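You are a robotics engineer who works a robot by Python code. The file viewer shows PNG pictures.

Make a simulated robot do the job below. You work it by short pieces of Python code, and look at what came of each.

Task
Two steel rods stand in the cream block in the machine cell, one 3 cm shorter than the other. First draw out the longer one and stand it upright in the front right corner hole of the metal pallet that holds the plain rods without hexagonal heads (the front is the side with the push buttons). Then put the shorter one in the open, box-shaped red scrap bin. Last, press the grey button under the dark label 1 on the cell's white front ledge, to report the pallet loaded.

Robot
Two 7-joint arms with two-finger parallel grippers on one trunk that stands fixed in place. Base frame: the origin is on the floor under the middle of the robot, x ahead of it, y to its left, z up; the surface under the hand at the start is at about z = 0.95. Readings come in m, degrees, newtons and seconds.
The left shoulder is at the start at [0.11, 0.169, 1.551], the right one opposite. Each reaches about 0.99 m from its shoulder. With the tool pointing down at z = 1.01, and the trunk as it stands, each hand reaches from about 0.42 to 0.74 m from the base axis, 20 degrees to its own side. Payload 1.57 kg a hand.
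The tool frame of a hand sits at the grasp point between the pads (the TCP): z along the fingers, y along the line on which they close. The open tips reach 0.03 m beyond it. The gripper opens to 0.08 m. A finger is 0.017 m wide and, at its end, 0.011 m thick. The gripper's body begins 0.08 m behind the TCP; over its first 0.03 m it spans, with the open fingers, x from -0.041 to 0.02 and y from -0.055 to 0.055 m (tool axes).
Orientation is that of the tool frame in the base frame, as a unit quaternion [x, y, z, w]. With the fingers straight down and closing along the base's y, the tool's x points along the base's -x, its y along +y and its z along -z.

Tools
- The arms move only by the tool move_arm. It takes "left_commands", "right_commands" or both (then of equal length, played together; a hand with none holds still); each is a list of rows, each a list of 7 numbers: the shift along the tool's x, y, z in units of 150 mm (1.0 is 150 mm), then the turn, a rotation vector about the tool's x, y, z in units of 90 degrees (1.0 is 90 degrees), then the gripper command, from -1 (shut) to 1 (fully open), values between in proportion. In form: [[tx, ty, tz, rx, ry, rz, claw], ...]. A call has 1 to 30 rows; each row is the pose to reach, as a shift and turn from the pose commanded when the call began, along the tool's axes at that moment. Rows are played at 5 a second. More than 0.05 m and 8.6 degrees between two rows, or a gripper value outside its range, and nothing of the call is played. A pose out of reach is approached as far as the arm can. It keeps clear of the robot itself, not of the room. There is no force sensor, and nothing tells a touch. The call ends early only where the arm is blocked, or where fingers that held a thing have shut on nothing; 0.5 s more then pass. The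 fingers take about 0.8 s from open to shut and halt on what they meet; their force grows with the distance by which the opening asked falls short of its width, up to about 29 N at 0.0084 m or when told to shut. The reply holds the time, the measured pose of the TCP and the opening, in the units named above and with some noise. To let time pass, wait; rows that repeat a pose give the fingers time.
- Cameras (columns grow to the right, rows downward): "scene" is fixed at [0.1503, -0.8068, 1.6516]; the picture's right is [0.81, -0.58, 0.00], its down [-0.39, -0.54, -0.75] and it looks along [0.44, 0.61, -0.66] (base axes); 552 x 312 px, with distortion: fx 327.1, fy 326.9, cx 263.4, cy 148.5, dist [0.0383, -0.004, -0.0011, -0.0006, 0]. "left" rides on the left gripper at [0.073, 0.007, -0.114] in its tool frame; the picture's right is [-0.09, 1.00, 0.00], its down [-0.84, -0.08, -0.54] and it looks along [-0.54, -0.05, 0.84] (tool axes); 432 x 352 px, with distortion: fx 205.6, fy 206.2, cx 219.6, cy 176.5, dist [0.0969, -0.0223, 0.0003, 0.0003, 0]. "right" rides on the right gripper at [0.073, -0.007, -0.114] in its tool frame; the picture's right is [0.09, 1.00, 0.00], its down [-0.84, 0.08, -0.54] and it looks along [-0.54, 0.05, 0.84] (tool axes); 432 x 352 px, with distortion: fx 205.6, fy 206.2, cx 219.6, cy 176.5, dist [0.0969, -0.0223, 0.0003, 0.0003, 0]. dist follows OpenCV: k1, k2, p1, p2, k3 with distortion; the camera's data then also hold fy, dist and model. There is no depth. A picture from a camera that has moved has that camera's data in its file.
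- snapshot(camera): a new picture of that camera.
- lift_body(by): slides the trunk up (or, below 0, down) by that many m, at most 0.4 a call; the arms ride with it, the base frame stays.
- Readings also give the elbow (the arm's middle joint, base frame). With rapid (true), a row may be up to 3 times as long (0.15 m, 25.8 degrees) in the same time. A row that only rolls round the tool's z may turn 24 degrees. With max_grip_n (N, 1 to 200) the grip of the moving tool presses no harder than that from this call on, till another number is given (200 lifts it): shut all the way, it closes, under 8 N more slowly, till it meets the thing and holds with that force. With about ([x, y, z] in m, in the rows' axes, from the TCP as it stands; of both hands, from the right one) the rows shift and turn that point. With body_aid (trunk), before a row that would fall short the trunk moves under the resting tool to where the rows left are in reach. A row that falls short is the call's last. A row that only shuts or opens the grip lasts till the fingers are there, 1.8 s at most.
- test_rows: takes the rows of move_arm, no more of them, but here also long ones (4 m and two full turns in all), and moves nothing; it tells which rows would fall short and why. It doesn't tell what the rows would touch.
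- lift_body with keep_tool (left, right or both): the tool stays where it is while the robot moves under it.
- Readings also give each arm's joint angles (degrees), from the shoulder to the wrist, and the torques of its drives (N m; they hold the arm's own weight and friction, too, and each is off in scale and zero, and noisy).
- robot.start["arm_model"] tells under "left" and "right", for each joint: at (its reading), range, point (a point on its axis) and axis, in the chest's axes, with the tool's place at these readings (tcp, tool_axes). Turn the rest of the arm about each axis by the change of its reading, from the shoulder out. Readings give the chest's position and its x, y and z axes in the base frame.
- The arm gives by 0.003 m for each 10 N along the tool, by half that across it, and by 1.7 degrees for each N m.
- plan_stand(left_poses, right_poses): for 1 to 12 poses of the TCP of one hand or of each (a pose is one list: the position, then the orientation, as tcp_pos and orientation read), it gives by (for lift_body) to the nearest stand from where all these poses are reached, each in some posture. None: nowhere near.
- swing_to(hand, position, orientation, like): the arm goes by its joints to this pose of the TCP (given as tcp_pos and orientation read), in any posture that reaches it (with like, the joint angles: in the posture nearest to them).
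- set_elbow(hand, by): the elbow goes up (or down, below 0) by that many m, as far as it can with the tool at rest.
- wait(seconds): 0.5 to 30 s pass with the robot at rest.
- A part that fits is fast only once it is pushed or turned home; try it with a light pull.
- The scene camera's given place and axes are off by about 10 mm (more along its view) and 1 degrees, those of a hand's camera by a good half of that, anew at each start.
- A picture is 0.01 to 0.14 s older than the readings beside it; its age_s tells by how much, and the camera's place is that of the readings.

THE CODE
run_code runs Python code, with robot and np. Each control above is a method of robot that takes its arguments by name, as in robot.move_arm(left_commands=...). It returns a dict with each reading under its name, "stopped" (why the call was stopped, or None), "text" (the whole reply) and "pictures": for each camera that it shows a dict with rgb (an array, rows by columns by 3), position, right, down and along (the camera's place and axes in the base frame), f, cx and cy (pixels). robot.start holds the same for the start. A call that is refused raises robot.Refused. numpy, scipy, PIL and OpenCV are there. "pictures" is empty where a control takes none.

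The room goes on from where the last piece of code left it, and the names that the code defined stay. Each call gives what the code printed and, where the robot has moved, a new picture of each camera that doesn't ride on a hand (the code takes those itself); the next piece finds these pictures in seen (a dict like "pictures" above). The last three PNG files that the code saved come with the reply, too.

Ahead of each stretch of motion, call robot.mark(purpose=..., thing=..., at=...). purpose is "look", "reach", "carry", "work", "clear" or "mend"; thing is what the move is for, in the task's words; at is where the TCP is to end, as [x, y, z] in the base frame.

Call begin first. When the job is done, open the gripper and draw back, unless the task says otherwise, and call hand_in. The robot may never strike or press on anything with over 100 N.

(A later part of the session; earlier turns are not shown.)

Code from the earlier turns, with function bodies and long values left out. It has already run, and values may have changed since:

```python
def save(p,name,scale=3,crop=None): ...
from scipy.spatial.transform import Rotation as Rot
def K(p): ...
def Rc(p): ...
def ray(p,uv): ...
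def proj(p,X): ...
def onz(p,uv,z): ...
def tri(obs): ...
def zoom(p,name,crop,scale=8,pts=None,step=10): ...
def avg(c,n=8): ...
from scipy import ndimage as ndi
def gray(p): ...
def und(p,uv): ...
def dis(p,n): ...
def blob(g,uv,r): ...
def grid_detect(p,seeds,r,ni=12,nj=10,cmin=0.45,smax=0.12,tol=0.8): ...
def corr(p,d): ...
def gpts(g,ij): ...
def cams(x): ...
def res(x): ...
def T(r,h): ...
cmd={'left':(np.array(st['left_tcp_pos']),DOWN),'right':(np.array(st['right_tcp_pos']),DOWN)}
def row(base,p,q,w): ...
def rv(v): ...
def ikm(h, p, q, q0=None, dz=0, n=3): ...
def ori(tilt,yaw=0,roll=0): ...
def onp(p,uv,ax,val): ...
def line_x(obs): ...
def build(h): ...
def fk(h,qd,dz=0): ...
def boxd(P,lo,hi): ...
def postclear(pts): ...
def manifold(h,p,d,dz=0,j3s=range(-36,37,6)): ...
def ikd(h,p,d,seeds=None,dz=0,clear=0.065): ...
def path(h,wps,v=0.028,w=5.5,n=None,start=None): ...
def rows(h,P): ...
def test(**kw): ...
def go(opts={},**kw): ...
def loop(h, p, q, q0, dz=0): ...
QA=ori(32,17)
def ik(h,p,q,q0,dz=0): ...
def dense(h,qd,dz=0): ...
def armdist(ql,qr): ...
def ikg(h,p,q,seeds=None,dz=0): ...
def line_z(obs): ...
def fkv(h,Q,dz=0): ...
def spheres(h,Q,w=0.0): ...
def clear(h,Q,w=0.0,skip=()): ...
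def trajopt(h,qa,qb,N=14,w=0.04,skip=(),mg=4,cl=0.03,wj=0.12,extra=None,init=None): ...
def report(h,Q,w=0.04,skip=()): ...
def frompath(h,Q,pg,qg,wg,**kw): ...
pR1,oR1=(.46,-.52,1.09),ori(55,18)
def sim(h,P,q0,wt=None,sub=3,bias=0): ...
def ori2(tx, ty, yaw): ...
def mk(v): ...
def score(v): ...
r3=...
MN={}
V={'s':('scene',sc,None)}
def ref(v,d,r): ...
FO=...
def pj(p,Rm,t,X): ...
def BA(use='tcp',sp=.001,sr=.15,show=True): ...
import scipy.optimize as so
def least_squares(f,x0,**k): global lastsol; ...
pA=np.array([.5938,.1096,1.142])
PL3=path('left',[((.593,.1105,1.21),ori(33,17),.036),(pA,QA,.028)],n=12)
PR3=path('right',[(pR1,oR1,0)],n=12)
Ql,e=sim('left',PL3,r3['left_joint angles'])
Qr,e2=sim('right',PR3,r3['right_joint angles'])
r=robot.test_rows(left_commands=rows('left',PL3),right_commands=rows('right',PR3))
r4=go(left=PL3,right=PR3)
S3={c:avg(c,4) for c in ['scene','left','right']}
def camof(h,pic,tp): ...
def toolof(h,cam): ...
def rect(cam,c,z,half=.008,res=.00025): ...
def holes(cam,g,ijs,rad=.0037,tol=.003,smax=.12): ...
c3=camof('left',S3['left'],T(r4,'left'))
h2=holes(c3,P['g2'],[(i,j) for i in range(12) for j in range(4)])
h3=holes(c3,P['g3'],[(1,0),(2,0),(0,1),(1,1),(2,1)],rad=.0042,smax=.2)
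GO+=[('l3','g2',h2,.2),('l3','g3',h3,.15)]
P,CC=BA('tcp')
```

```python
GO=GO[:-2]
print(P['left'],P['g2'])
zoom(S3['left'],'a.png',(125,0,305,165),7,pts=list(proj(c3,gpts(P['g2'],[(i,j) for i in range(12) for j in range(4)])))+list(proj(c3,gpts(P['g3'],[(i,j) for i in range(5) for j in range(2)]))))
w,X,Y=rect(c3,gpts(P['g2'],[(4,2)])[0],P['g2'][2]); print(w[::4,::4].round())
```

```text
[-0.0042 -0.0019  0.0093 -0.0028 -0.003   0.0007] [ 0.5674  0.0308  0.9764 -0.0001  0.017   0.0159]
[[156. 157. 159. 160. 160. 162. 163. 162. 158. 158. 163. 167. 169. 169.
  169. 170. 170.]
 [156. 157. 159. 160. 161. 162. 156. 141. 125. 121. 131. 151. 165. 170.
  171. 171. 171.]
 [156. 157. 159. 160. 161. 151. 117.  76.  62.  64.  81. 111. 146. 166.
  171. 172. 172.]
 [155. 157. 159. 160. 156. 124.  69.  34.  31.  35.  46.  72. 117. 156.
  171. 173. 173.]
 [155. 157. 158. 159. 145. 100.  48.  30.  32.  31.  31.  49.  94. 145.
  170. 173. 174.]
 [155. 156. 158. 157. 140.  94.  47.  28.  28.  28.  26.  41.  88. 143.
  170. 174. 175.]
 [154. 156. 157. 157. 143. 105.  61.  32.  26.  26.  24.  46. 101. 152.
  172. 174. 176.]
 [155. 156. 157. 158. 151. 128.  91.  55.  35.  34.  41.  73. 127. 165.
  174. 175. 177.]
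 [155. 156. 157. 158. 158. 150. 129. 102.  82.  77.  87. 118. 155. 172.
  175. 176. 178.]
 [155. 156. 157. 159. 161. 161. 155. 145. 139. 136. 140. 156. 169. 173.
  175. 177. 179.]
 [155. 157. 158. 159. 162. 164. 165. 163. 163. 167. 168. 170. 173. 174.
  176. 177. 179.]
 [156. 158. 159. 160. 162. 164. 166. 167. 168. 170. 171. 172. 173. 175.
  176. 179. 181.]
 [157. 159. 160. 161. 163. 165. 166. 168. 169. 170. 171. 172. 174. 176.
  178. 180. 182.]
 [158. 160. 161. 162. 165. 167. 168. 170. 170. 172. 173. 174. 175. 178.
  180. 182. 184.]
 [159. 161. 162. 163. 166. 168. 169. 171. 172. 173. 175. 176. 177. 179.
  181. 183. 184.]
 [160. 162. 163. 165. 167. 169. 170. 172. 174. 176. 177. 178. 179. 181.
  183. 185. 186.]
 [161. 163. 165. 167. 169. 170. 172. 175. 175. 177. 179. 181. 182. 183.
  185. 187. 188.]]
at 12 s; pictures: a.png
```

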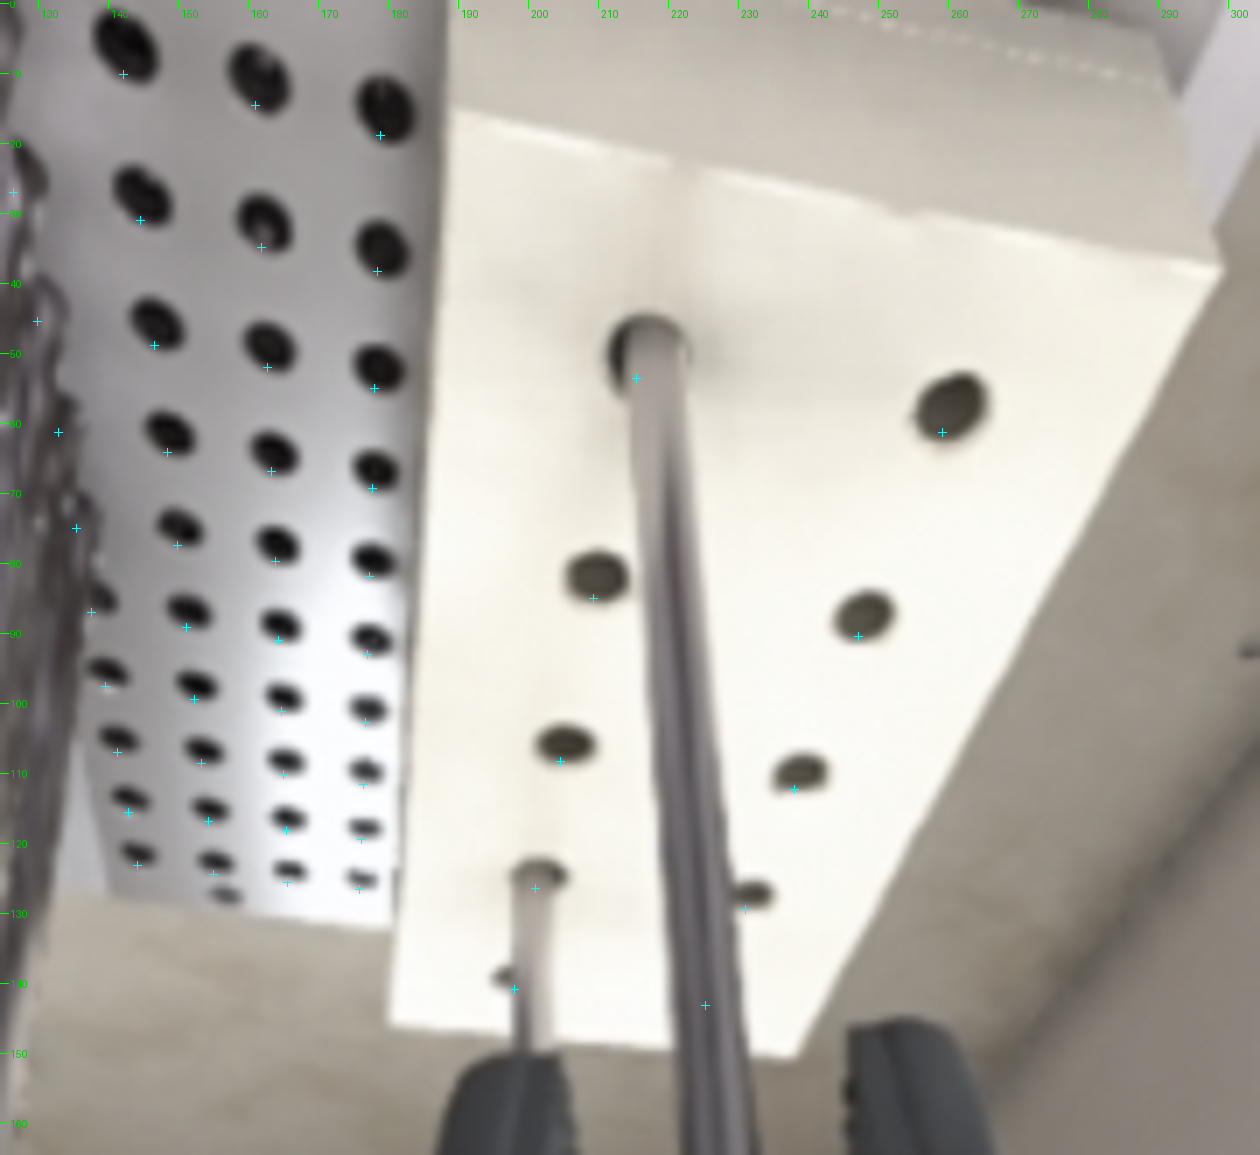

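```python
h2=holes(c3,P['g2']-[.003,0,0,0,0,0],[(i,j) for i in range(12) for j in range(4)]); h3=holes(c3,P['g3']-[.003,0,0,0,0,0],[(1,0),(2,0),(0,1),(1,1),(2,1)],rad=.0042,smax=.1)
print(len(h2),len(h3))
GO+=[('l3','g2',h2,.2),('l3','g3',h3,.15)]
Pp,_=BA('pic',sp=.0015); P,CC=BA('tcp',sp=.0015)
tp=toolof('left',CC['l3']); Ah=gpts(P['g3'],[(0,0)])[0]
print('tool',tp[0]); print('top',tp[1].inv().apply(P['Atop']-tp[0]),'hole',tp[1].inv().apply(Ah-tp[0]),'mid',tp[1].inv().apply(Ah+(P['Atop']-Ah)*.625-tp[0]))
zoom(S3['left'],'a.png',(125,0,305,320),4,pts=list(h2.values())+list(h3.values())+list(proj(CC['l3'],np.linspace(Ah,P['Atop'],10))))
zoom(S3['right'],'b.png',(355,85,432,160),12,pts=proj(CC['r3'],gpts(P['g1'],[(i,j) for i in range(4) for j in range(4)])))
```

```text
23 4
pic chi2 164.85659294682577 604
scene [-2.04  2.06 -3.67  0.8  -0.16 -0.49] [3.3 2.8 5.2]
left [-4.2  -3.44 10.6  -0.12 -0.21  0.07] [0.4 1.6 2. ]
right [-3.91  1.37 12.64 -0.21 -0.57 -0.16] [2.7 2.2 2.5]
g1 [ 0.5677 -0.2008  0.9737  0.0008  0.0171  0.0159] [1.6 1.5 2.2]
g2 [ 0.5676  0.031   0.9738 -0.0009  0.0171  0.0159] [1.5 1.  2.2]
g3 [0.5957 0.1099 1.0201 0.0003 0.0319 0.0399] [1.6 1.  2.1]
pad [ 0.0298 -0.0697  0.0011  0.0009] [3.3 2.3 0.7]
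vl0 [-1.14  0.04 -0.11 -0.02  0.01  0.06] [1.1 0.9 1.1]
vr0 [ 0.01  0.76 -0.47  0.05  0.01 -0.01] [1.1 1.1 1.3]
vl1 [ 0.31  0.83  0.33  0.02 -0.04 -0.05] [1.  0.9 0.9]
vr1 [ 0.07  0.55  0.14  0.03 -0.01  0.02] [1.2 1.1 1.4]
vl2 [ 0.91 -0.34 -0.38 -0.05 -0.03  0.02] [1.  0.9 0.9]
vr2 [-0.13 -0.66 -0.   -0.05 -0.01  0.  ] [1.1 1.1 1.3]
vl3 [-0.44 -0.09  0.02 -0.01  0.05 -0.06] [0.9 0.9 1. ]
vr3 [ 0.52 -1.08  0.51 -0.02 -0.03 -0.07] [1.4 1.1 1.3]
Atop [0.5928 0.1123 1.211 ] [1.6 0.9 1.9]
Btop [0.6938 0.1068 1.1829] [1.7 0.9 2. ]
fs [0.8497 0.4195 0.7452] [3.9 4.1 5.9]
bolt [ 1.1492 -0.2175  0.8229] [5.6 3.  5. ]
btn1 [ 0.5197 -0.5     0.8785] [2.2 2.8 4. ]
btn2 [ 0.5195 -0.5546  0.8798] [2.2 3.  3.8]
scr [ 0.5034 -0.4892  0.7882] [2.2 2.9 4.7]
th1 [ 0.6022 -0.4961  0.9516] [2.  2.8 2.4]
th2 [ 0.6808 -0.4962  0.9516] [2.2 2.8 2.7]
tcp chi2 162.85841455863488 604
scene [-1.72  1.53 -4.31  0.8  -0.2  -0.51] [3.3 2.8 5.2]
left [-4.3  -2.19  9.59 -0.15 -0.14  0.01] [0.4 1.6 2. ]
right [-4.49  2.32  9.79 -0.35 -0.47 -0.12] [2.7 2.2 2.5]
g1 [ 0.5672 -0.2007  0.9747  0.0014  0.0171  0.0159] [1.5 1.5 2.2]
g2 [0.5669 0.031  0.9748 0.     0.0171 0.0159] [1.5 1.  2.2]
g3 [0.5949 0.1099 1.0212 0.0012 0.0319 0.0399] [1.6 1.  2.1]
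pad [ 0.0272 -0.0715  0.0008  0.0005] [3.3 2.3 0.7]
vl0 [ 0.08 -0.69 -0.33 -0.02  0.04  0.05] [1.1 0.9 1.1]
vr0 [-0.18  0.   -0.17  0.04  0.01 -0.03] [1.1 1.1 1.3]
vl1 [-1.05  0.62 -1.12 -0.    0.01 -0.05] [1.  0.9 0.9]
vr1 [ 0.43  0.21  0.25  0.01 -0.03  0.  ] [1.2 1.1 1.4]
vl2 [-0.45  0.73  0.56  0.01 -0.02 -0.01] [1.  0.9 0.9]
vr2 [-0.32 -0.1  -0.19 -0.04 -0.    0.03] [1.1 1.1 1.3]
vl3 [ 1.26 -0.2   0.45 -0.01 -0.05  0.01] [0.9 0.9 1. ]
vr3 [ 0.39 -0.54  0.52 -0.01 -0.03 -0.05] [1.4 1.1 1.3]
Atop [0.5918 0.1121 1.2123] [1.6 0.9 1.9]
Btop [0.6928 0.1068 1.184 ] [1.7 0.9 2. ]
fs [0.8489 0.4201 0.7455] [3.9 4.1 5.9]
bolt [ 1.1488 -0.2169  0.8237] [5.6 3.  5. ]
btn1 [ 0.5194 -0.4999  0.8794] [2.2 2.8 4. ]
btn2 [ 0.5193 -0.5545  0.8807] [2.2 3.  3.8]
scr [ 0.5031 -0.4889  0.7891] [2.2 2.9 4.7]
th1 [ 0.6019 -0.496   0.9525] [2.  2.8 2.4]
th2 [ 0.6805 -0.4961  0.9527] [2.2 2.8 2.7]
tool [0.5923 0.1106 1.1423]
top [-0.037   0.0016 -0.0594] hole [ 0.0622 -0.0015  0.1039] mid [0.0002 0.0004 0.0018]
at 12 s; pictures: a.png, b.png
```

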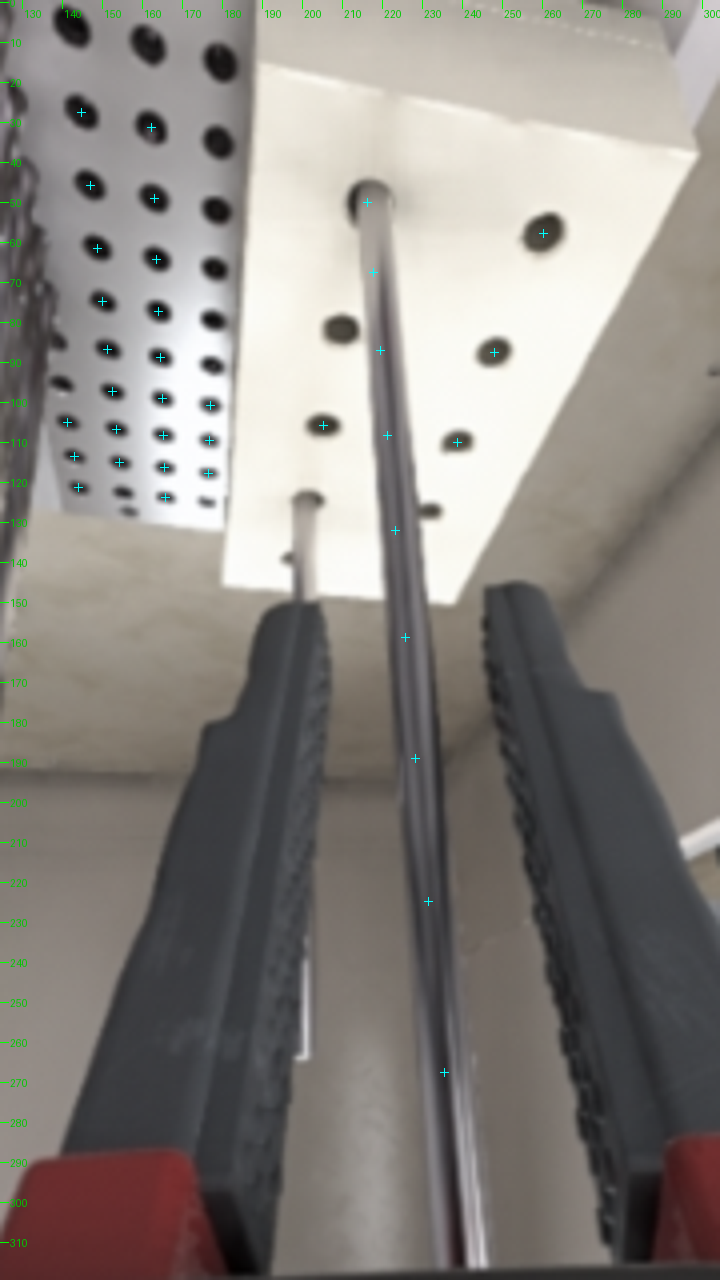

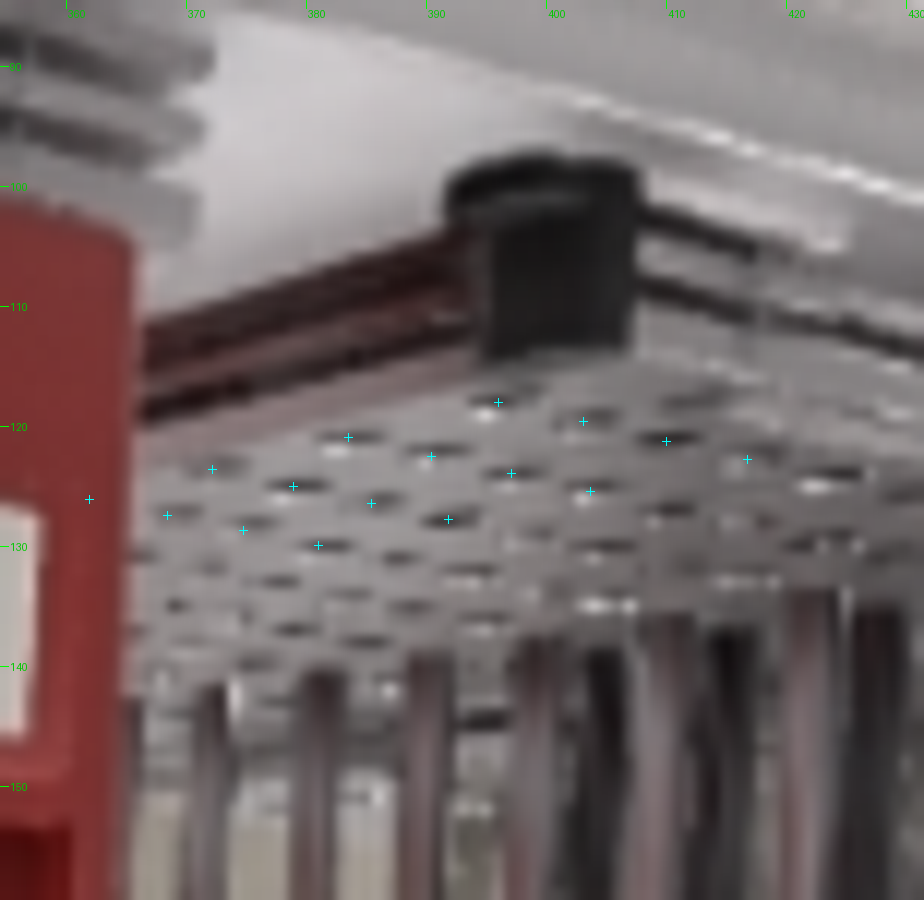

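```python
pA2=pA+QA.apply([0,-.001,0])
robot.mark(purpose='reach',thing='the longer steel rod in the cream block',at=list(pA2))
r5=go(opts=dict(max_grip_n=22),left=[(pA2,QA,.02),(pA2,QA,0)])
S4={c:avg(c,3) for c in ['left']}
assert 0.002<r5['left_grip_width']<0.009
pUp=pA2+[0,0,.068]
robot.mark(purpose='carry',thing='the longer steel rod, out of the cream block',at=list(pUp))
r6=go(left=path('left',[(pUp,QA,0)],n=7))
S5={c:avg(c,4) for c in ['scene','left']}
save(S4['left'],'a.png',2); save(S5['left'],'b.png',3); zoom(S5['scene'],'c.png',(185,15,285,135),8)
```

```text
left err mm [-1.4924  2.5563  0.1   ] deg [0.2373 0.1128 0.0594]
None
clock: 13.5
left_tcp_pos: [0.5926, 0.1112, 1.1421]
left_orientation: [-0.142, 0.951, 0.043, 0.272]
left_grip_width: 0.0065
left_joint angles: [-11.6, 9.9, -30.6, 31.7, -79.2, -33.0, -11.5]
left_joint torques: [-0.22, 10.85, -1.64, 0.64, 0.16, 0.11, 0.02]
left_elbow: [0.3103, -0.0149, 1.2705]
right_tcp_pos: [0.4601, -0.5178, 1.0894]
right_orientation: [-0.138, 0.876, 0.07, 0.456]
right_grip_width: 0.0
right_joint angles: [50.9, 8.6, 24.5, 21.1, 98.8, -29.9, -63.0]
right_joint torques: [0.11, 10.33, 3.67, 1.88, 1.54, 0.36, -0.16]
right_elbow: [0.1234, -0.4456, 1.1906]
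left joints allow a turn about the tool's z of: [160.0, -180.0]
trunk travel left (down, up): [-0.859, 0.031]
chest position: [0.0026, -0.0011, 1.4579]
chest axes: [[1.0, 0.0, -0.0019], [0.0, 1.0, 0.0014], [0.0019, -0.0014, 1.0]]
left err mm [-1.6924  2.4563 -0.2   ] deg [0.221  0.2218 0.0641]
None
clock: 15.4
left_tcp_pos: [0.5924, 0.1111, 1.2098]
left_orientation: [-0.142, 0.951, 0.043, 0.271]
left_grip_width: 0.0064
left_joint angles: [-12.6, 13.8, -30.8, 31.8, -87.6, -35.9, -15.9]
left_joint torques: [-0.57, 12.5, -1.33, -0.34, 0.27, 0.74, -0.06]
left_elbow: [0.3289, -0.022, 1.3199]
right_tcp_pos: [0.4603, -0.5178, 1.0894]
right_orientation: [-0.138, 0.876, 0.07, 0.456]
right_grip_width: 0.0
right_joint angles: [50.9, 8.5, 24.3, 21.0, 98.6, -29.8, -63.3]
right_joint torques: [0.52, 10.33, 3.72, 1.53, 1.51, 0.35, -0.19]
right_elbow: [0.1316, -0.4426, 1.1919]
left joints allow a turn about the tool's z of: [150.0, -180.0]
trunk travel left (down, up): [-0.859, 0.031]
chest position: [0.0028, -0.0017, 1.4605]
chest axes: [[1.0, -0.0001, -0.0021], [0.0001, 1.0, 0.0014], [0.0021, -0.0014, 1.0]]
at 15 s; pictures: scene, a.png, b.png, c.png
```

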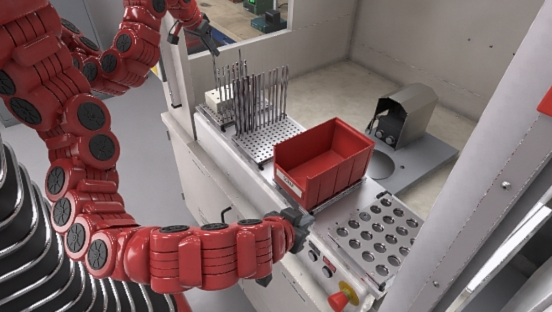

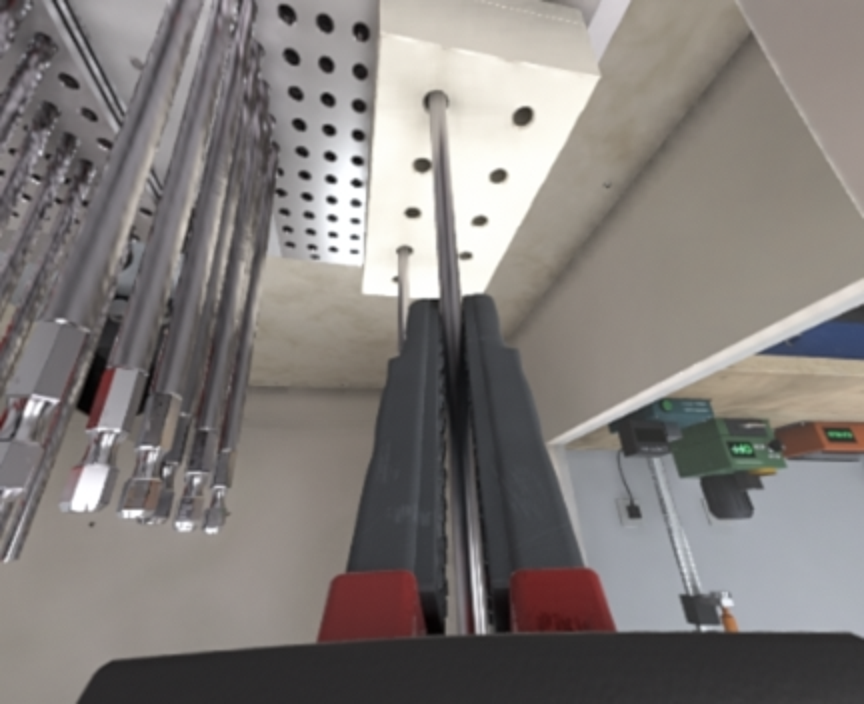

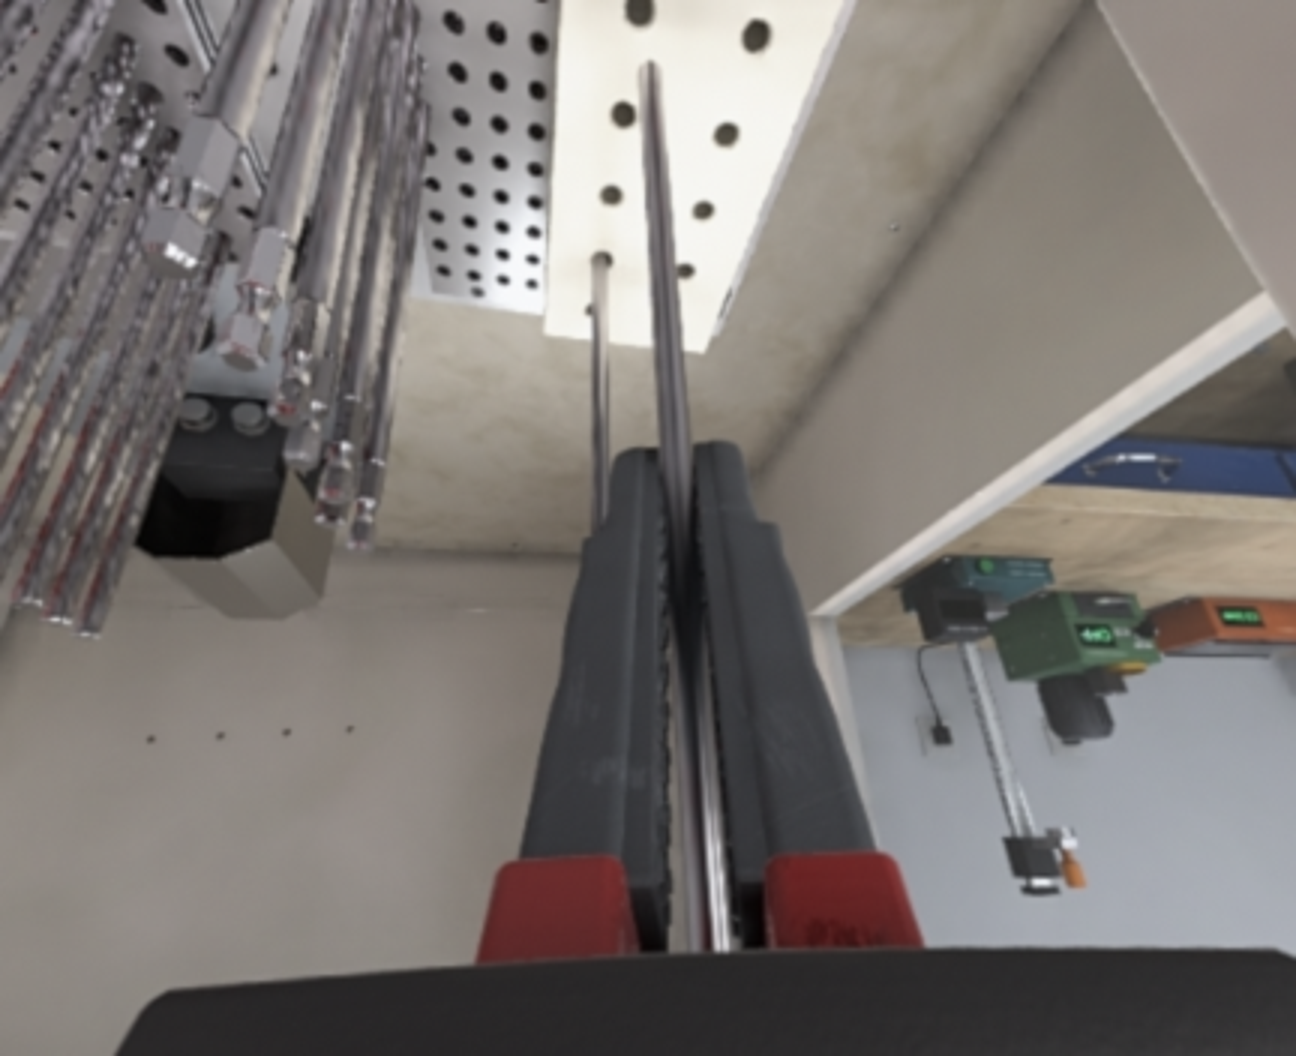

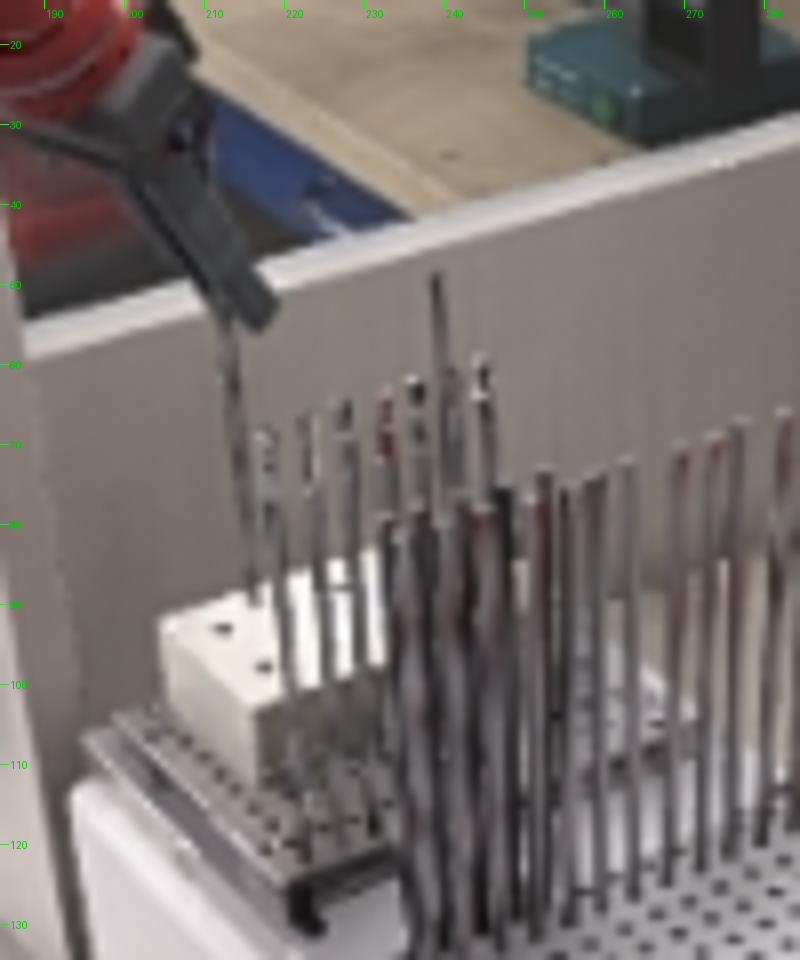

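```python
def addview(v,h,pic,rr): 
    V[v]=(h,pic,T(rr,h)); return corr(pic,P[h])
P,CC=BA('pic',sp=.0008,sr=.08,show=False)
c5=addview('l5','left',S5['left'],r6)
h2=holes(c5,P['g2'],[(i,j) for i in range(12) for j in range(4)]); h3=holes(c5,P['g3'],[(1,0),(2,0),(0,1),(1,1),(2,1)],rad=.0042,smax=.1); print(len(h2),len(h3))
GO+=[('l5','g2',h2,.2),('l5','g3',h3,.15),('s','g3',{(0,0):blob(gray(S5['scene']),(217.4,97.8),1.8)[0]},.25)]
P,CC=BA('pic',sp=.0008,sr=.08)
tip,e=tri([(CC['l5'],(216.3,23.5)),(CC['s'],(216.1,89.5))]); print(tip,e)
tp=toolof('left',CC['l5']); print(tp[0],tip-tp[0])
zoom(S5['left'],'a.png',(195,0,245,55),16)
print('front hex top',tri([(CC['l5'],(58.5,87)),(CC['s'],(217.5,68.5))]))
HOLE=P['g1'][:3].copy()
QH=ori(32,0)
pH=np.array([HOLE[0],HOLE[1]-.001,HOLE[2]+.156+.012])
PC=path('left',[((.545,.10,1.213),QA,0),((.517,.045,1.218),ori(32,15),0),((.515,-.06,1.213),ori(32,9),0),((.535,-.145,1.195),ori(32,4),0),((pH[0]-.004,pH[1]+.006,pH[2]+.022),ori(32,.3),0),(pH,QH,0)],v=.022)
Ql,e=sim('left',PC,r6['left_joint angles']); report('left',Ql,.012,skip=('A',)); print(e.max(),min(armdist(q_,r6['right_joint angles']) for q_ in Ql)); test(left=PC)
```

```text
pic chi2 173.0722159534281 604
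19 3
pic chi2 178.5675388763686 656
scene [-3.17  2.64 -3.02  0.79 -0.11 -0.47] [2.9 2.5 4. ]
left [-4.14 -4.34 11.04 -0.12 -0.24  0.09] [0.3 1.3 1.4]
right [-3.87  0.41 13.46 -0.18 -0.57 -0.1 ] [2.1 1.8 1.8]
g1 [ 0.5675 -0.2007  0.9727 -0.0001  0.0171  0.0159] [1.1 1.1 1.5]
g2 [ 0.5677  0.0312  0.9728 -0.0018  0.0171  0.0159] [1.1 0.7 1.5]
g3 [ 0.5958  0.1101  1.0191 -0.0005  0.0319  0.0399] [1.1 0.6 1.4]
pad [ 0.0316 -0.0685  0.0013  0.0012] [2.7 1.7 0.6]
vl0 [-0.54  0.11 -0.11  0.01  0.02  0.04] [0.7 0.5 0.7]
vr0 [ 0.07  0.71 -0.21  0.04  0.   -0.  ] [0.7 0.6 0.7]
vl1 [ 0.45  0.71  0.45  0.03 -0.04 -0.02] [0.6 0.5 0.6]
vr1 [-0.04  0.48  0.1   0.02 -0.    0.01] [0.7 0.6 0.7]
vl2 [ 0.76 -0.28 -0.14 -0.03 -0.03  0.01] [0.5 0.5 0.6]
vr2 [-0.06 -0.44 -0.02 -0.03 -0.   -0.  ] [0.7 0.6 0.7]
vl3 [-0.38  0.03  0.08  0.    0.04 -0.06] [0.5 0.5 0.5]
vr3 [ 0.27 -0.93  0.14 -0.02 -0.01 -0.05] [0.8 0.6 0.8]
vl5 [-0.44 -0.4  -0.25 -0.01  0.    0.01] [0.5 0.5 0.5]
Atop [0.5929 0.1125 1.2101] [1.2 0.6 1.4]
Btop [0.6939 0.1068 1.182 ] [1.3 0.6 1.5]
fs [0.8498 0.4194 0.7447] [3.2 3.5 5. ]
bolt [ 1.1492 -0.2178  0.8218] [5.1 2.7 4.6]
btn1 [ 0.5192 -0.4998  0.8777] [1.8 2.2 3.7]
btn2 [ 0.519  -0.5543  0.8789] [1.8 2.3 3.4]
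scr [ 0.5029 -0.489   0.7874] [1.8 2.3 4.3]
th1 [ 0.6018 -0.4959  0.9504] [1.6 2.1 1.8]
th2 [ 0.6806 -0.496   0.9503] [1.8 2.1 2.1]
[0.5939 0.1116 1.0539] [np.float64(0.00023731627195648625), np.float64(0.0002373162719563483)]
[0.5929 0.1106 1.21  ] [ 0.001   0.001  -0.1561]
front hex top (array([0.5659, 0.0283, 1.178 ]), [np.float64(0.00044204083485276026), np.float64(0.0004420408348526246)])
[0.581 0.108 1.214] tilt 32 az 17 [-15.  14. -30.  32. -89. -36. -17.] lpost 0.046
[0.564 0.106 1.215] tilt 32 az 17 [-19.  14. -30.  34. -92. -36. -19.] hex 0.047
[0.543 0.101 1.217] tilt 32 az 17 [-25.  14. -28.  35. -96. -36. -21.] hex 0.042
[0.527 0.086 1.219] tilt 32 az 17 [-30.  14. -28.  36. -98. -36. -21.] hex 0.031
[0.518 0.067 1.221] tilt 32 az 16 [ -34.   14.  -27.   36. -100.  -37.  -19.] hex 0.021
[0.513 0.045 1.222] tilt 32 az 15 [ -37.   14.  -27.   35. -100.  -37.  -16.] hex 0.02
[0.512 0.024 1.222] tilt 32 az 14 [ -38.   14.  -28.   34. -100.  -36.  -13.] hex 0.021
[0.512 0.002 1.221] tilt 32 az 13 [-39.  14. -28.  34. -99. -36. -10.] hex 0.025
[ 0.511 -0.02   1.22 ] tilt 32 az 11 [-39.  14. -29.  33. -98. -36.  -6.] plain 0.027
[ 0.511 -0.041  1.218] tilt 32 az 10 [-40.  14. -29.  32. -97. -36.  -3.] plain 0.021
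[ 0.511 -0.063  1.217] tilt 32 az 9 [-39.  14. -30.  31. -96. -36.   0.] plain 0.02
[ 0.513 -0.084  1.214] tilt 32 az 8 [-38.  14. -31.  30. -94. -36.   4.] plain 0.019
[ 0.518 -0.105  1.21 ] tilt 32 az 6 [-36.  14. -31.  28. -91. -36.   8.] plain 0.021
[ 0.524 -0.125  1.205] tilt 32 az 5 [-34.  14. -31.  27. -88. -36.  12.] plain 0.032
[ 0.531 -0.145  1.199] tilt 32 az 4 [-31.  15. -32.  25. -85. -36.  16.] plain 0.049
[ 0.539 -0.163  1.192] tilt 32 az 3 [-28.  15. -32.  23. -81. -35.  19.] plain 0.066
[ 0.549 -0.18   1.183] tilt 32 az 1 [-25.  15. -31.  22. -76. -35.  23.] plain 0.082
[ 0.559 -0.194  1.169] tilt 32 az 0 [-23.  15. -31.  20. -72. -34.  27.] binL 0.08
[ 0.562 -0.2    1.153] tilt 32 az 0 [-22.  15. -30.  19. -69. -33.  29.] binL 0.068
[ 0.563 -0.202  1.145] tilt 32 az -0 [-21.  15. -30.  19. -69. -33.  30.] binL 0.064
1.051582298871144e-06 0.12479123375112842
every row is in reach
at 15 s; pictures: scene, a.png
```

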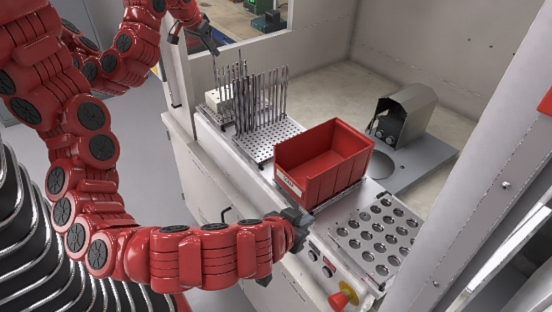

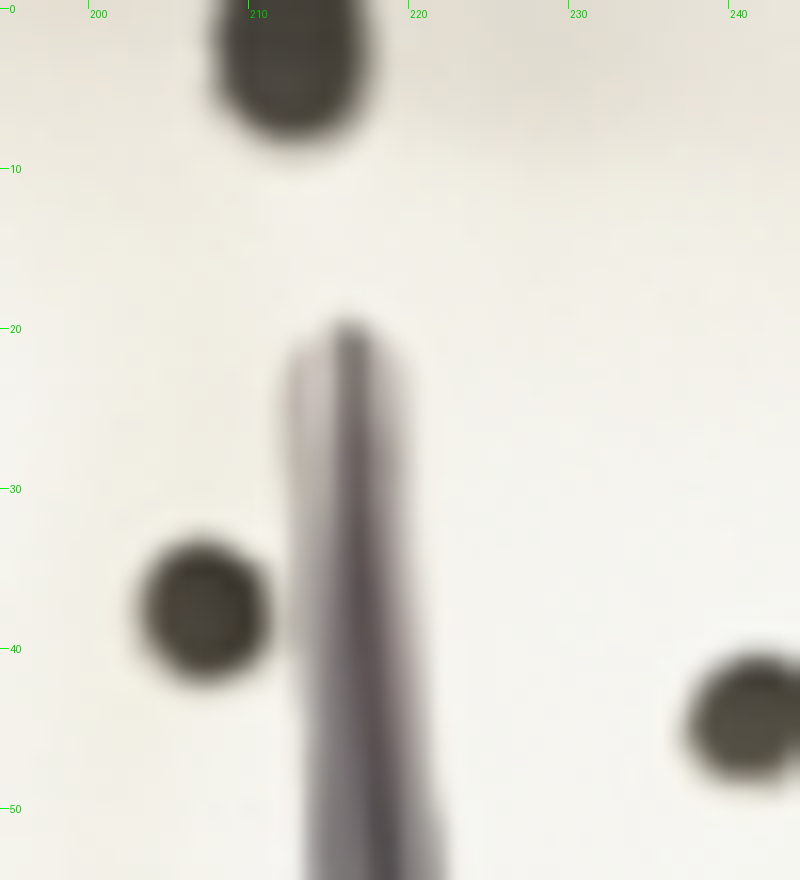

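```python
BGr=avg('right',8); BGs=avg('scene',8)
pH=np.array([HOLE[0],HOLE[1]-.002,HOLE[2]+.156+.010])
PC=path('left',[((.55,.098,1.211),QA,0),((.522,.045,1.212),ori(32,15),0),((.52,-.06,1.208),ori(32,9),0),((.538,-.145,1.192),ori(32,4),0),((pH[0]-.004,pH[1]+.006,pH[2]+.022),ori(32,.3),0),(pH,QH,0)],v=.022)
r=robot.test_rows(left_commands=rows('left',PC)); assert 'every row' in r['text'],r['text']
robot.mark(purpose='carry',thing='the longer steel rod, to the front right corner hole of the plain-rod pallet',at=list(pH))
r7=go(left=PC)
S6={c:avg(c,8) for c in ['scene','left','right']}
save(S6['left'],'a.png',3); zoom(S6['right'],'b.png',(355,85,432,160),12); zoom(S6['scene'],'c.png',(225,105,295,175),12)
```

```text
left err mm [-1.8958  0.3634  0.6775] deg [0.0785 0.0935 0.1417]
None
clock: 20.0
left_tcp_pos: [0.5656, -0.2023, 1.1394]
left_orientation: [-0.001, 0.962, 0.001, 0.275]
left_grip_width: 0.0064
left_joint angles: [-23.5, 14.7, -28.8, 19.4, -67.9, -33.2, 28.9]
left_joint torques: [-0.6, 14.39, -4.38, 3.03, -0.54, 0.77, 0.03]
left_elbow: [0.2754, -0.1086, 1.2769]
right_tcp_pos: [0.4602, -0.5179, 1.0894]
right_orientation: [-0.138, 0.876, 0.07, 0.456]
right_grip_width: 0.0
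right_joint angles: [50.3, 8.4, 24.9, 21.0, 99.4, -29.7, -63.3]
right_joint torques: [0.06, 10.26, 3.88, 1.98, 1.53, 0.34, -0.19]
right_elbow: [0.1284, -0.4417, 1.1927]
left joints allow a turn about the tool's z of: [200.0, -140.0]
trunk travel left (down, up): [-0.859, 0.031]
chest position: [0.003, -0.0029, 1.4605]
chest axes: [[1.0, 0.0, -0.0019], [0.0, 1.0, 0.0019], [0.0019, -0.0019, 1.0]]
at 20 s; pictures: scene, a.png, b.png, c.png
```

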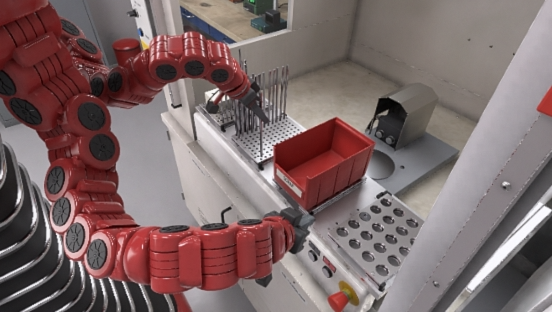

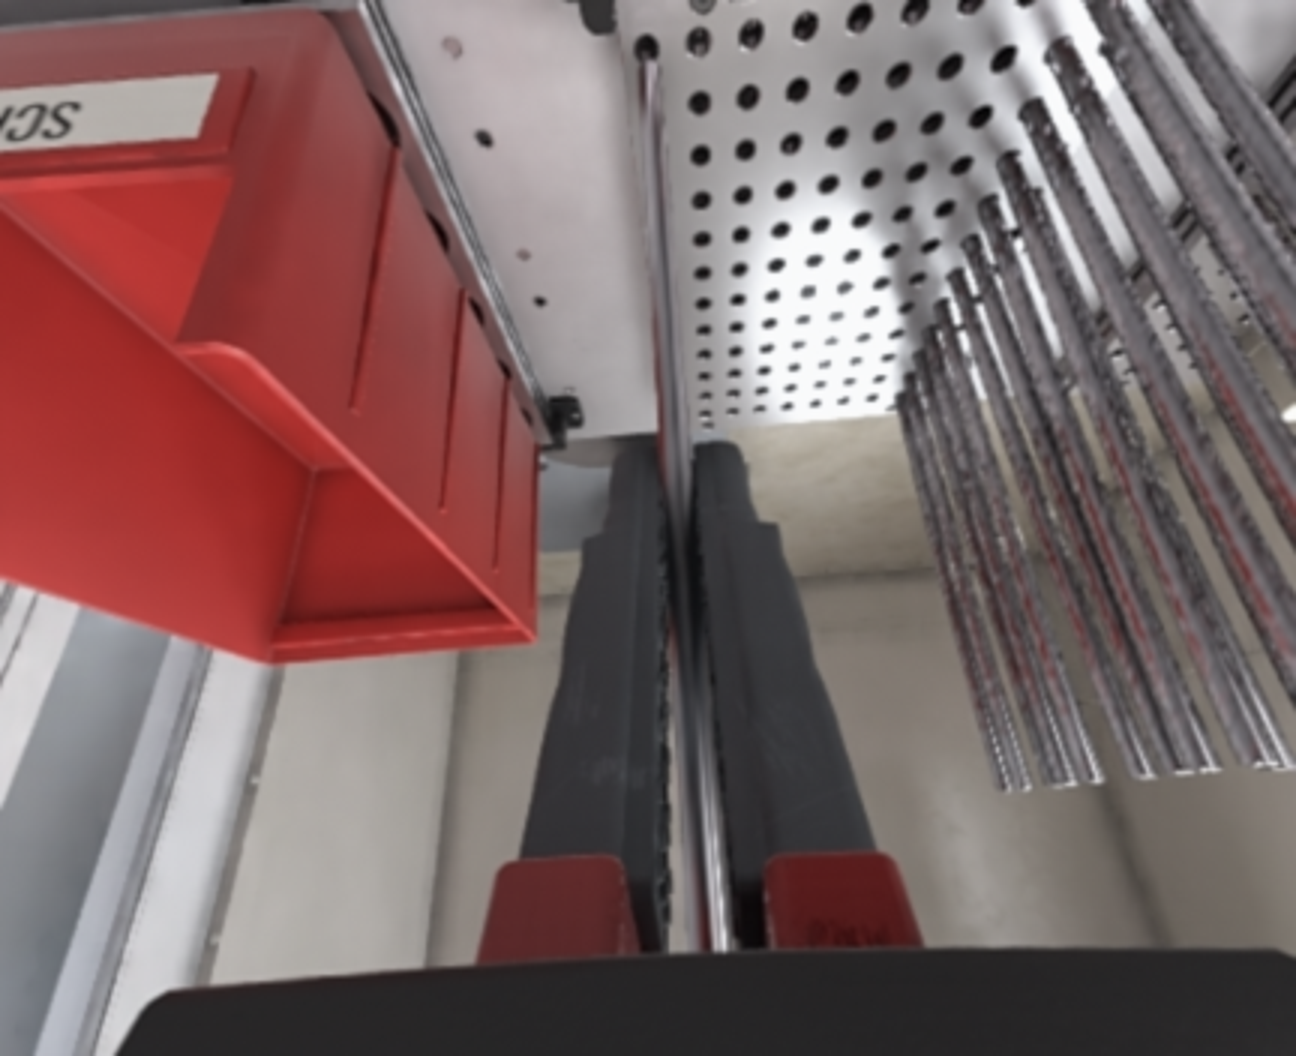

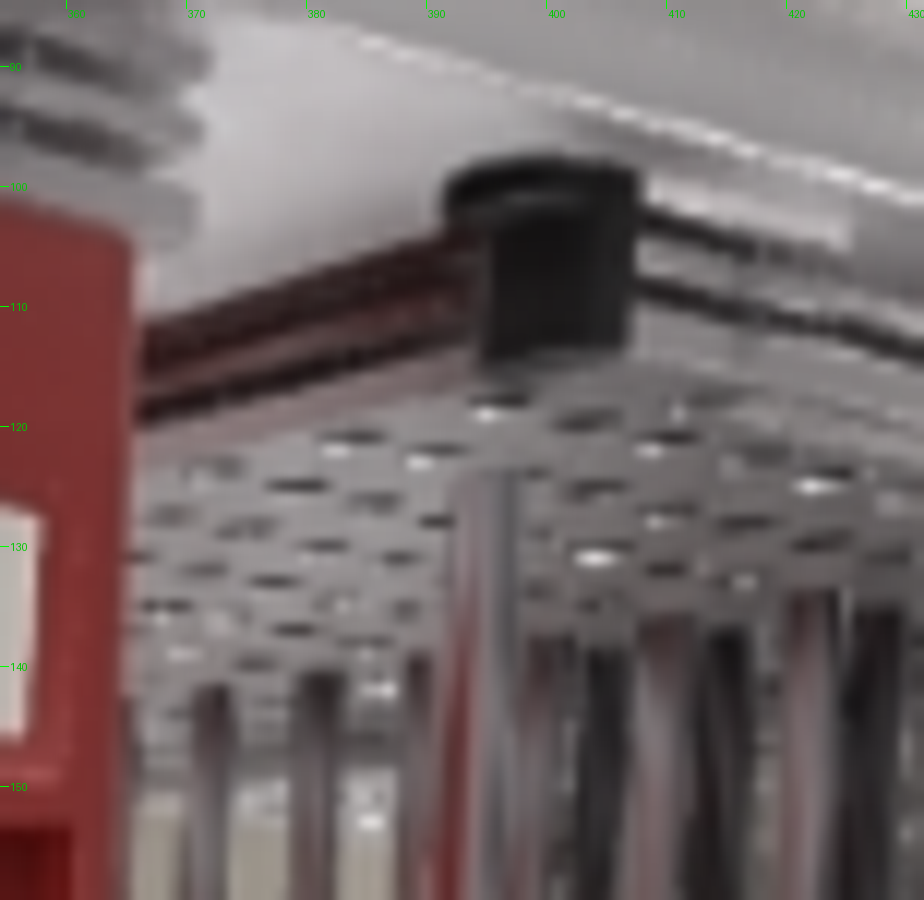

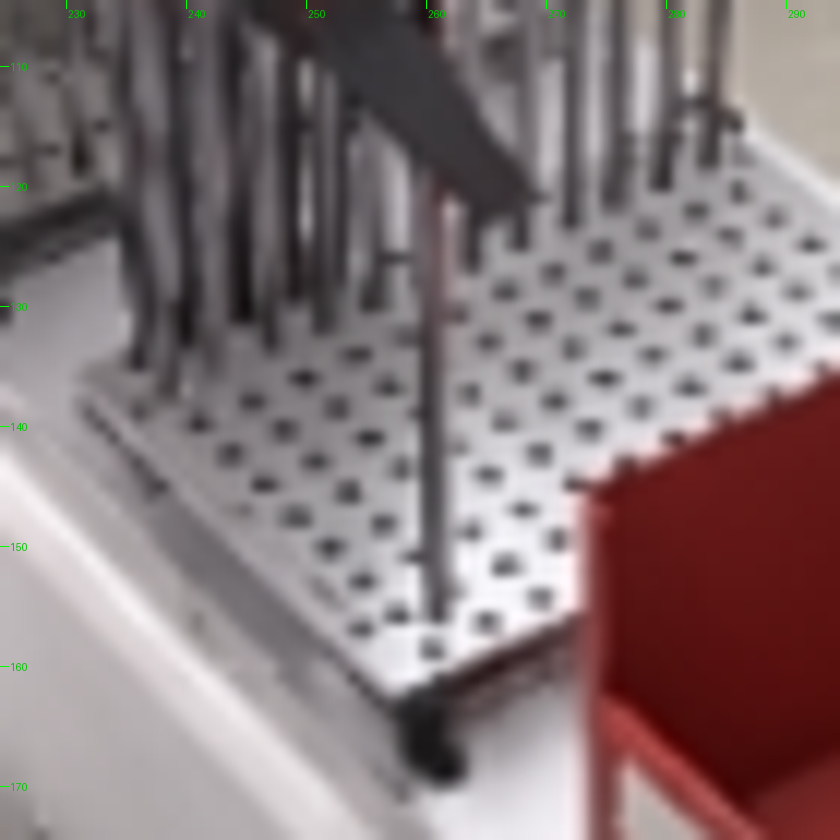

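```python
c6=addview('l6','left',S6['left'],r7)
h1=holes(c6,P['g1'],[(i,j) for i in range(12) for j in range(1,8)]); print(len(h1))
GO+=[('l6','g1',h1,.2)]
cr=addview('r6','right',S6['right'],r7)
GO+=[('r6','g1',{(0,0):np.array((396.2,118.1)),(0,1):np.array((403.3,119.5)),(1,0):np.array((383.7,121.1)),(1,1):np.array((390.5,122.2)),(2,1):np.array((379.2,124.9)),(1,3):np.array((404.1,125.2)),(2,2):np.array((385.6,126.3)),(0,2):np.array((410,121.1)),(3,3):np.array((381.2,129.9))},.3)]
FO['th1'].append(('r6',(210.7,68.4),.5)); FO['th2'].append(('r6',(196.3,92.5),.5))
P,CC=BA('pic',sp=.0008,sr=.08)
HOLE=P['g1'][:3].copy()
print({k:np.round((onz(CC['l6'],uv,HOLE[2])-gpts(P['g1'],[k])[0])[:2]*1000,2).tolist() for k,uv in h1.items() if k[0]<4})
tip,e=tri([(CC['l6'],(216.1,23.5)),(CC['r6'],(395.0,123.9))]); print(tip-HOLE,e, proj(CC['s'],tip),proj(CC['s'],HOLE))
def circ(c,r,n=16): a=np.linspace(0,2*np.pi,n,endpoint=False); return c+r*np.c_[np.cos(a),np.sin(a),0*a]
zoom(S6['left'],'a.png',(200,0,245,45),20,pts=list(proj(CC['l6'],circ(tip,.00305)))+list(proj(CC['l6'],circ(HOLE,.0036)))+list(proj(CC['l6'],circ(gpts(P['g1'],[(1,1)])[0],.0036))))
zoom(S5['left'],'b.png',(200,0,245,45),20,pts=list(proj(CC['l6'],circ(tip,.00305))))
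D=S6['right']['rgb'].astype(float)-BGr['rgb']
zoom(np.concatenate([128+4*D],1),'c.png',(380,108,412,145),24,pts=list(proj(CC['r6'],circ(tip,.00305,8)))+list(proj(CC['r6'],circ(HOLE,.0036,8))))
g=gray(S6['scene']); gb=gray(BGs)
for v in range(136,160): print(v,(g-gb)[v,256:266].round(),g[v,257:265].round())
```

```text
61
pic chi2 218.36254517218066 812
scene [-3.53  2.81 -4.67  0.76 -0.06 -0.46] [2.6 2.2 2.8]
left [-4.14 -4.88 11.26 -0.18 -0.25  0.08] [0.3 1.1 1. ]
right [-5.09  0.14 12.84 -0.19 -0.62 -0.05] [1.5 1.3 1.4]
g1 [ 0.5676 -0.2012  0.972  -0.0009  0.0171  0.0159] [0.9 0.7 1.1]
g2 [ 0.5678  0.0311  0.9721 -0.0021  0.0171  0.016 ] [0.9 0.5 1.1]
g3 [ 0.596   0.1101  1.0185 -0.0006  0.0319  0.04  ] [0.9 0.5 1.1]
pad [ 0.0324 -0.068   0.0014  0.0014] [2.4 1.4 0.5]
vl0 [-0.42  0.08  0.23  0.    0.02  0.02] [0.6 0.5 0.6]
vr0 [ 0.12  0.98 -0.42  0.05  0.01  0.02] [0.6 0.6 0.7]
vl1 [ 0.46  0.6   0.57  0.03 -0.04 -0.03] [0.5 0.5 0.5]
vr1 [-0.14  0.64  0.08  0.03  0.    0.02] [0.7 0.6 0.7]
vl2 [ 0.59 -0.31 -0.08 -0.04 -0.02  0.  ] [0.5 0.5 0.5]
vr2 [-0.33 -0.28 -0.1  -0.02  0.01  0.01] [0.6 0.6 0.7]
vl3 [-0.41 -0.03  0.04 -0.    0.05 -0.07] [0.4 0.5 0.5]
vr3 [ 0.22 -0.72  0.11 -0.02 -0.01 -0.04] [0.8 0.6 0.7]
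vl5 [-0.54 -0.47 -0.23 -0.02  0.01 -0.  ] [0.5 0.5 0.5]
vl6 [ 0.36  0.38 -0.57  0.   -0.02  0.06] [0.6 0.6 0.5]
vr6 [ 0.16 -0.8   0.39  0.02 -0.03 -0.06] [0.7 0.6 0.6]
Atop [0.5929 0.1125 1.2097] [1.  0.5 1.1]
Btop [0.6941 0.1068 1.1815] [1.1 0.6 1.3]
fs [0.8508 0.4197 0.7436] [3.  3.3 4.7]
bolt [ 1.1508 -0.2187  0.8208] [4.9 2.4 4.3]
btn1 [ 0.519  -0.5009  0.8772] [1.4 1.6 3.5]
btn2 [ 0.5188 -0.5555  0.8784] [1.5 1.6 3.2]
scr [ 0.5026 -0.49    0.7866] [1.5 1.7 4.1]
th1 [ 0.6017 -0.497   0.9503] [1.2 1.3 1.4]
th2 [ 0.6805 -0.4971  0.9501] [1.5 1.4 1.5]
{(1, 1): [-0.04, 0.03], (1, 2): [0.13, 0.0], (1, 3): [0.02, 0.09], (1, 4): [-0.06, 0.18], (1, 5): [0.01, 0.04], (1, 6): [-0.08, -0.22], (2, 1): [0.04, 0.02], (2, 2): [0.07, 0.03], (2, 3): [-0.04, 0.09], (2, 4): [-0.15, 0.19], (2, 5): [-0.01, 0.01], (2, 6): [-0.02, -0.02], (3, 1): [0.1, -0.0], (3, 2): [-0.0, -0.07], (3, 3): [0.03, 0.01], (3, 4): [-0.11, 0.13], (3, 6): [-0.09, -0.07], (3, 7): [0.08, -0.21]}
[0.0013 0.0005 0.009 ] [np.float64(4.75466363510342e-05), np.float64(4.7546636350954544e-05)] [[260.8203 156.1785]] [[260.5818 158.6045]]
136 [ -7.  -6.  -8. -23. -98. -72. -20.  -5.  -4.  -5.] [101. 135. 134.  62.  90. 148. 163. 162.]
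137 [ -4.  -3.  -7. -23. -98. -82. -22.  -0.  -4.  -4.] [ 69. 109. 130.  62.  90. 147. 124.  99.]
138 [ -4.  -5.  -7. -16. -89. -84. -21.   5.   2.  -3.] [147. 151. 130.  62.  92. 152. 139. 124.]
139 [ -5.  -5.  -4.   1. -35. -76. -22.   2.   1.  -2.] [153. 145.  94.  52.  91. 161. 187. 188.]
140 [ -7.  -8.  -6.  -2. -72. -85. -22.   2.   3.   0.] [155. 155. 145.  67.  92. 163. 191. 197.]
141 [  -2.   -5.   -1.    0. -103.  -91.   -2.   -1.    2.    2.] [148. 166. 173.  75.  87. 143. 161. 194.]
142 [  -3.   -2.    1.    5. -102.  -82.   36.   13.    1.    2.] [163. 166. 178.  79.  84. 127. 133. 186.]
143 [  -4.   -2.    1.   -3. -109.  -99.  -22.    8.    5.    3.] [144. 110. 141.  72.  87. 162. 206. 205.]
144 [  -6.   -2.    2.   -2. -110. -103.  -34.    9.    5.    1.] [137.  98. 137.  72.  85. 164. 213. 170.]
145 [  -3.   -1.    0.    0. -106. -101.  -41.    6.    3.    0.] [175. 174. 189.  84.  85. 163. 219. 207.]
146 [ -3.  -2.  -2.   5. -32.   7.  15.   7.   3.   0.] [183. 190. 198.  86.  86. 164. 223. 226.]
147 [ -3.  -3.  -5.  -2. -82. -68. -27.   4.   2.  -3.] [169. 190. 202.  88.  88. 167. 227. 227.]
148 [  -4.   -9.   -3.   -5. -126. -134.  -65.   -2.   -1.   -3.] [102. 176. 207.  93.  92. 163. 190. 169.]
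149 [  -4.  -10.   -3.   -4. -128. -138.  -72.   -5.   -2.   -3.] [144. 190. 213. 101.  96. 152. 147. 115.]
150 [  -3.   -4.   -5.   -9. -116. -140.  -75.   -1.   -1.   -2.] [200. 190. 172.  96. 101. 164. 220. 214.]
151 [  -6.   -5.   -3.    4.  -26. -128.  -79.   -3.   -3.   -0.] [199. 152.  93.  80. 103. 167. 243. 244.]
152 [  -5.   -6.   -5.   -7. -111. -148.  -83.   -5.   -3.   -0.] [206. 208. 215. 113. 100. 161. 240. 244.]
153 [  -4.   -5.   -4.   -4. -116. -136.  -33.    7.   -2.   -2.] [210. 222. 233. 128.  94. 135. 200. 238.]
154 [  -5.   -6.   -3.   -0.  -99. -135.  -11.   10.   -4.   -2.] [216. 225. 238. 145.  85. 116. 174. 235.]
155 [  -7.   -5.   -5.   -6. -106. -169.  -71.   -3.   -3.   -1.] [168. 160. 218. 140.  76. 152. 230. 244.]
156 [  -8.   -4.   -2.   -9.  -94. -163.  -88.   -6.   -9.   -5.] [120.  93. 177. 150.  87. 162. 241. 191.]
157 [-10.  -7.  -7.  -2. -22. -43. -28.  -3.  -7.  -7.] [221. 228. 243. 223. 204. 222. 245. 195.]
158 [ -9. -11. -11.  -9. -13.  -8.  -7.  -3.  -3.  -5.] [226. 233. 234. 157. 163. 221. 249. 243.]
159 [ -9. -12. -12.  -9. -11.  -9. -12.  -8.  -6.  -6.] [224. 230. 230. 131. 117. 204. 230. 186.]
at 20 s; pictures: a.png, b.png, c.png
```

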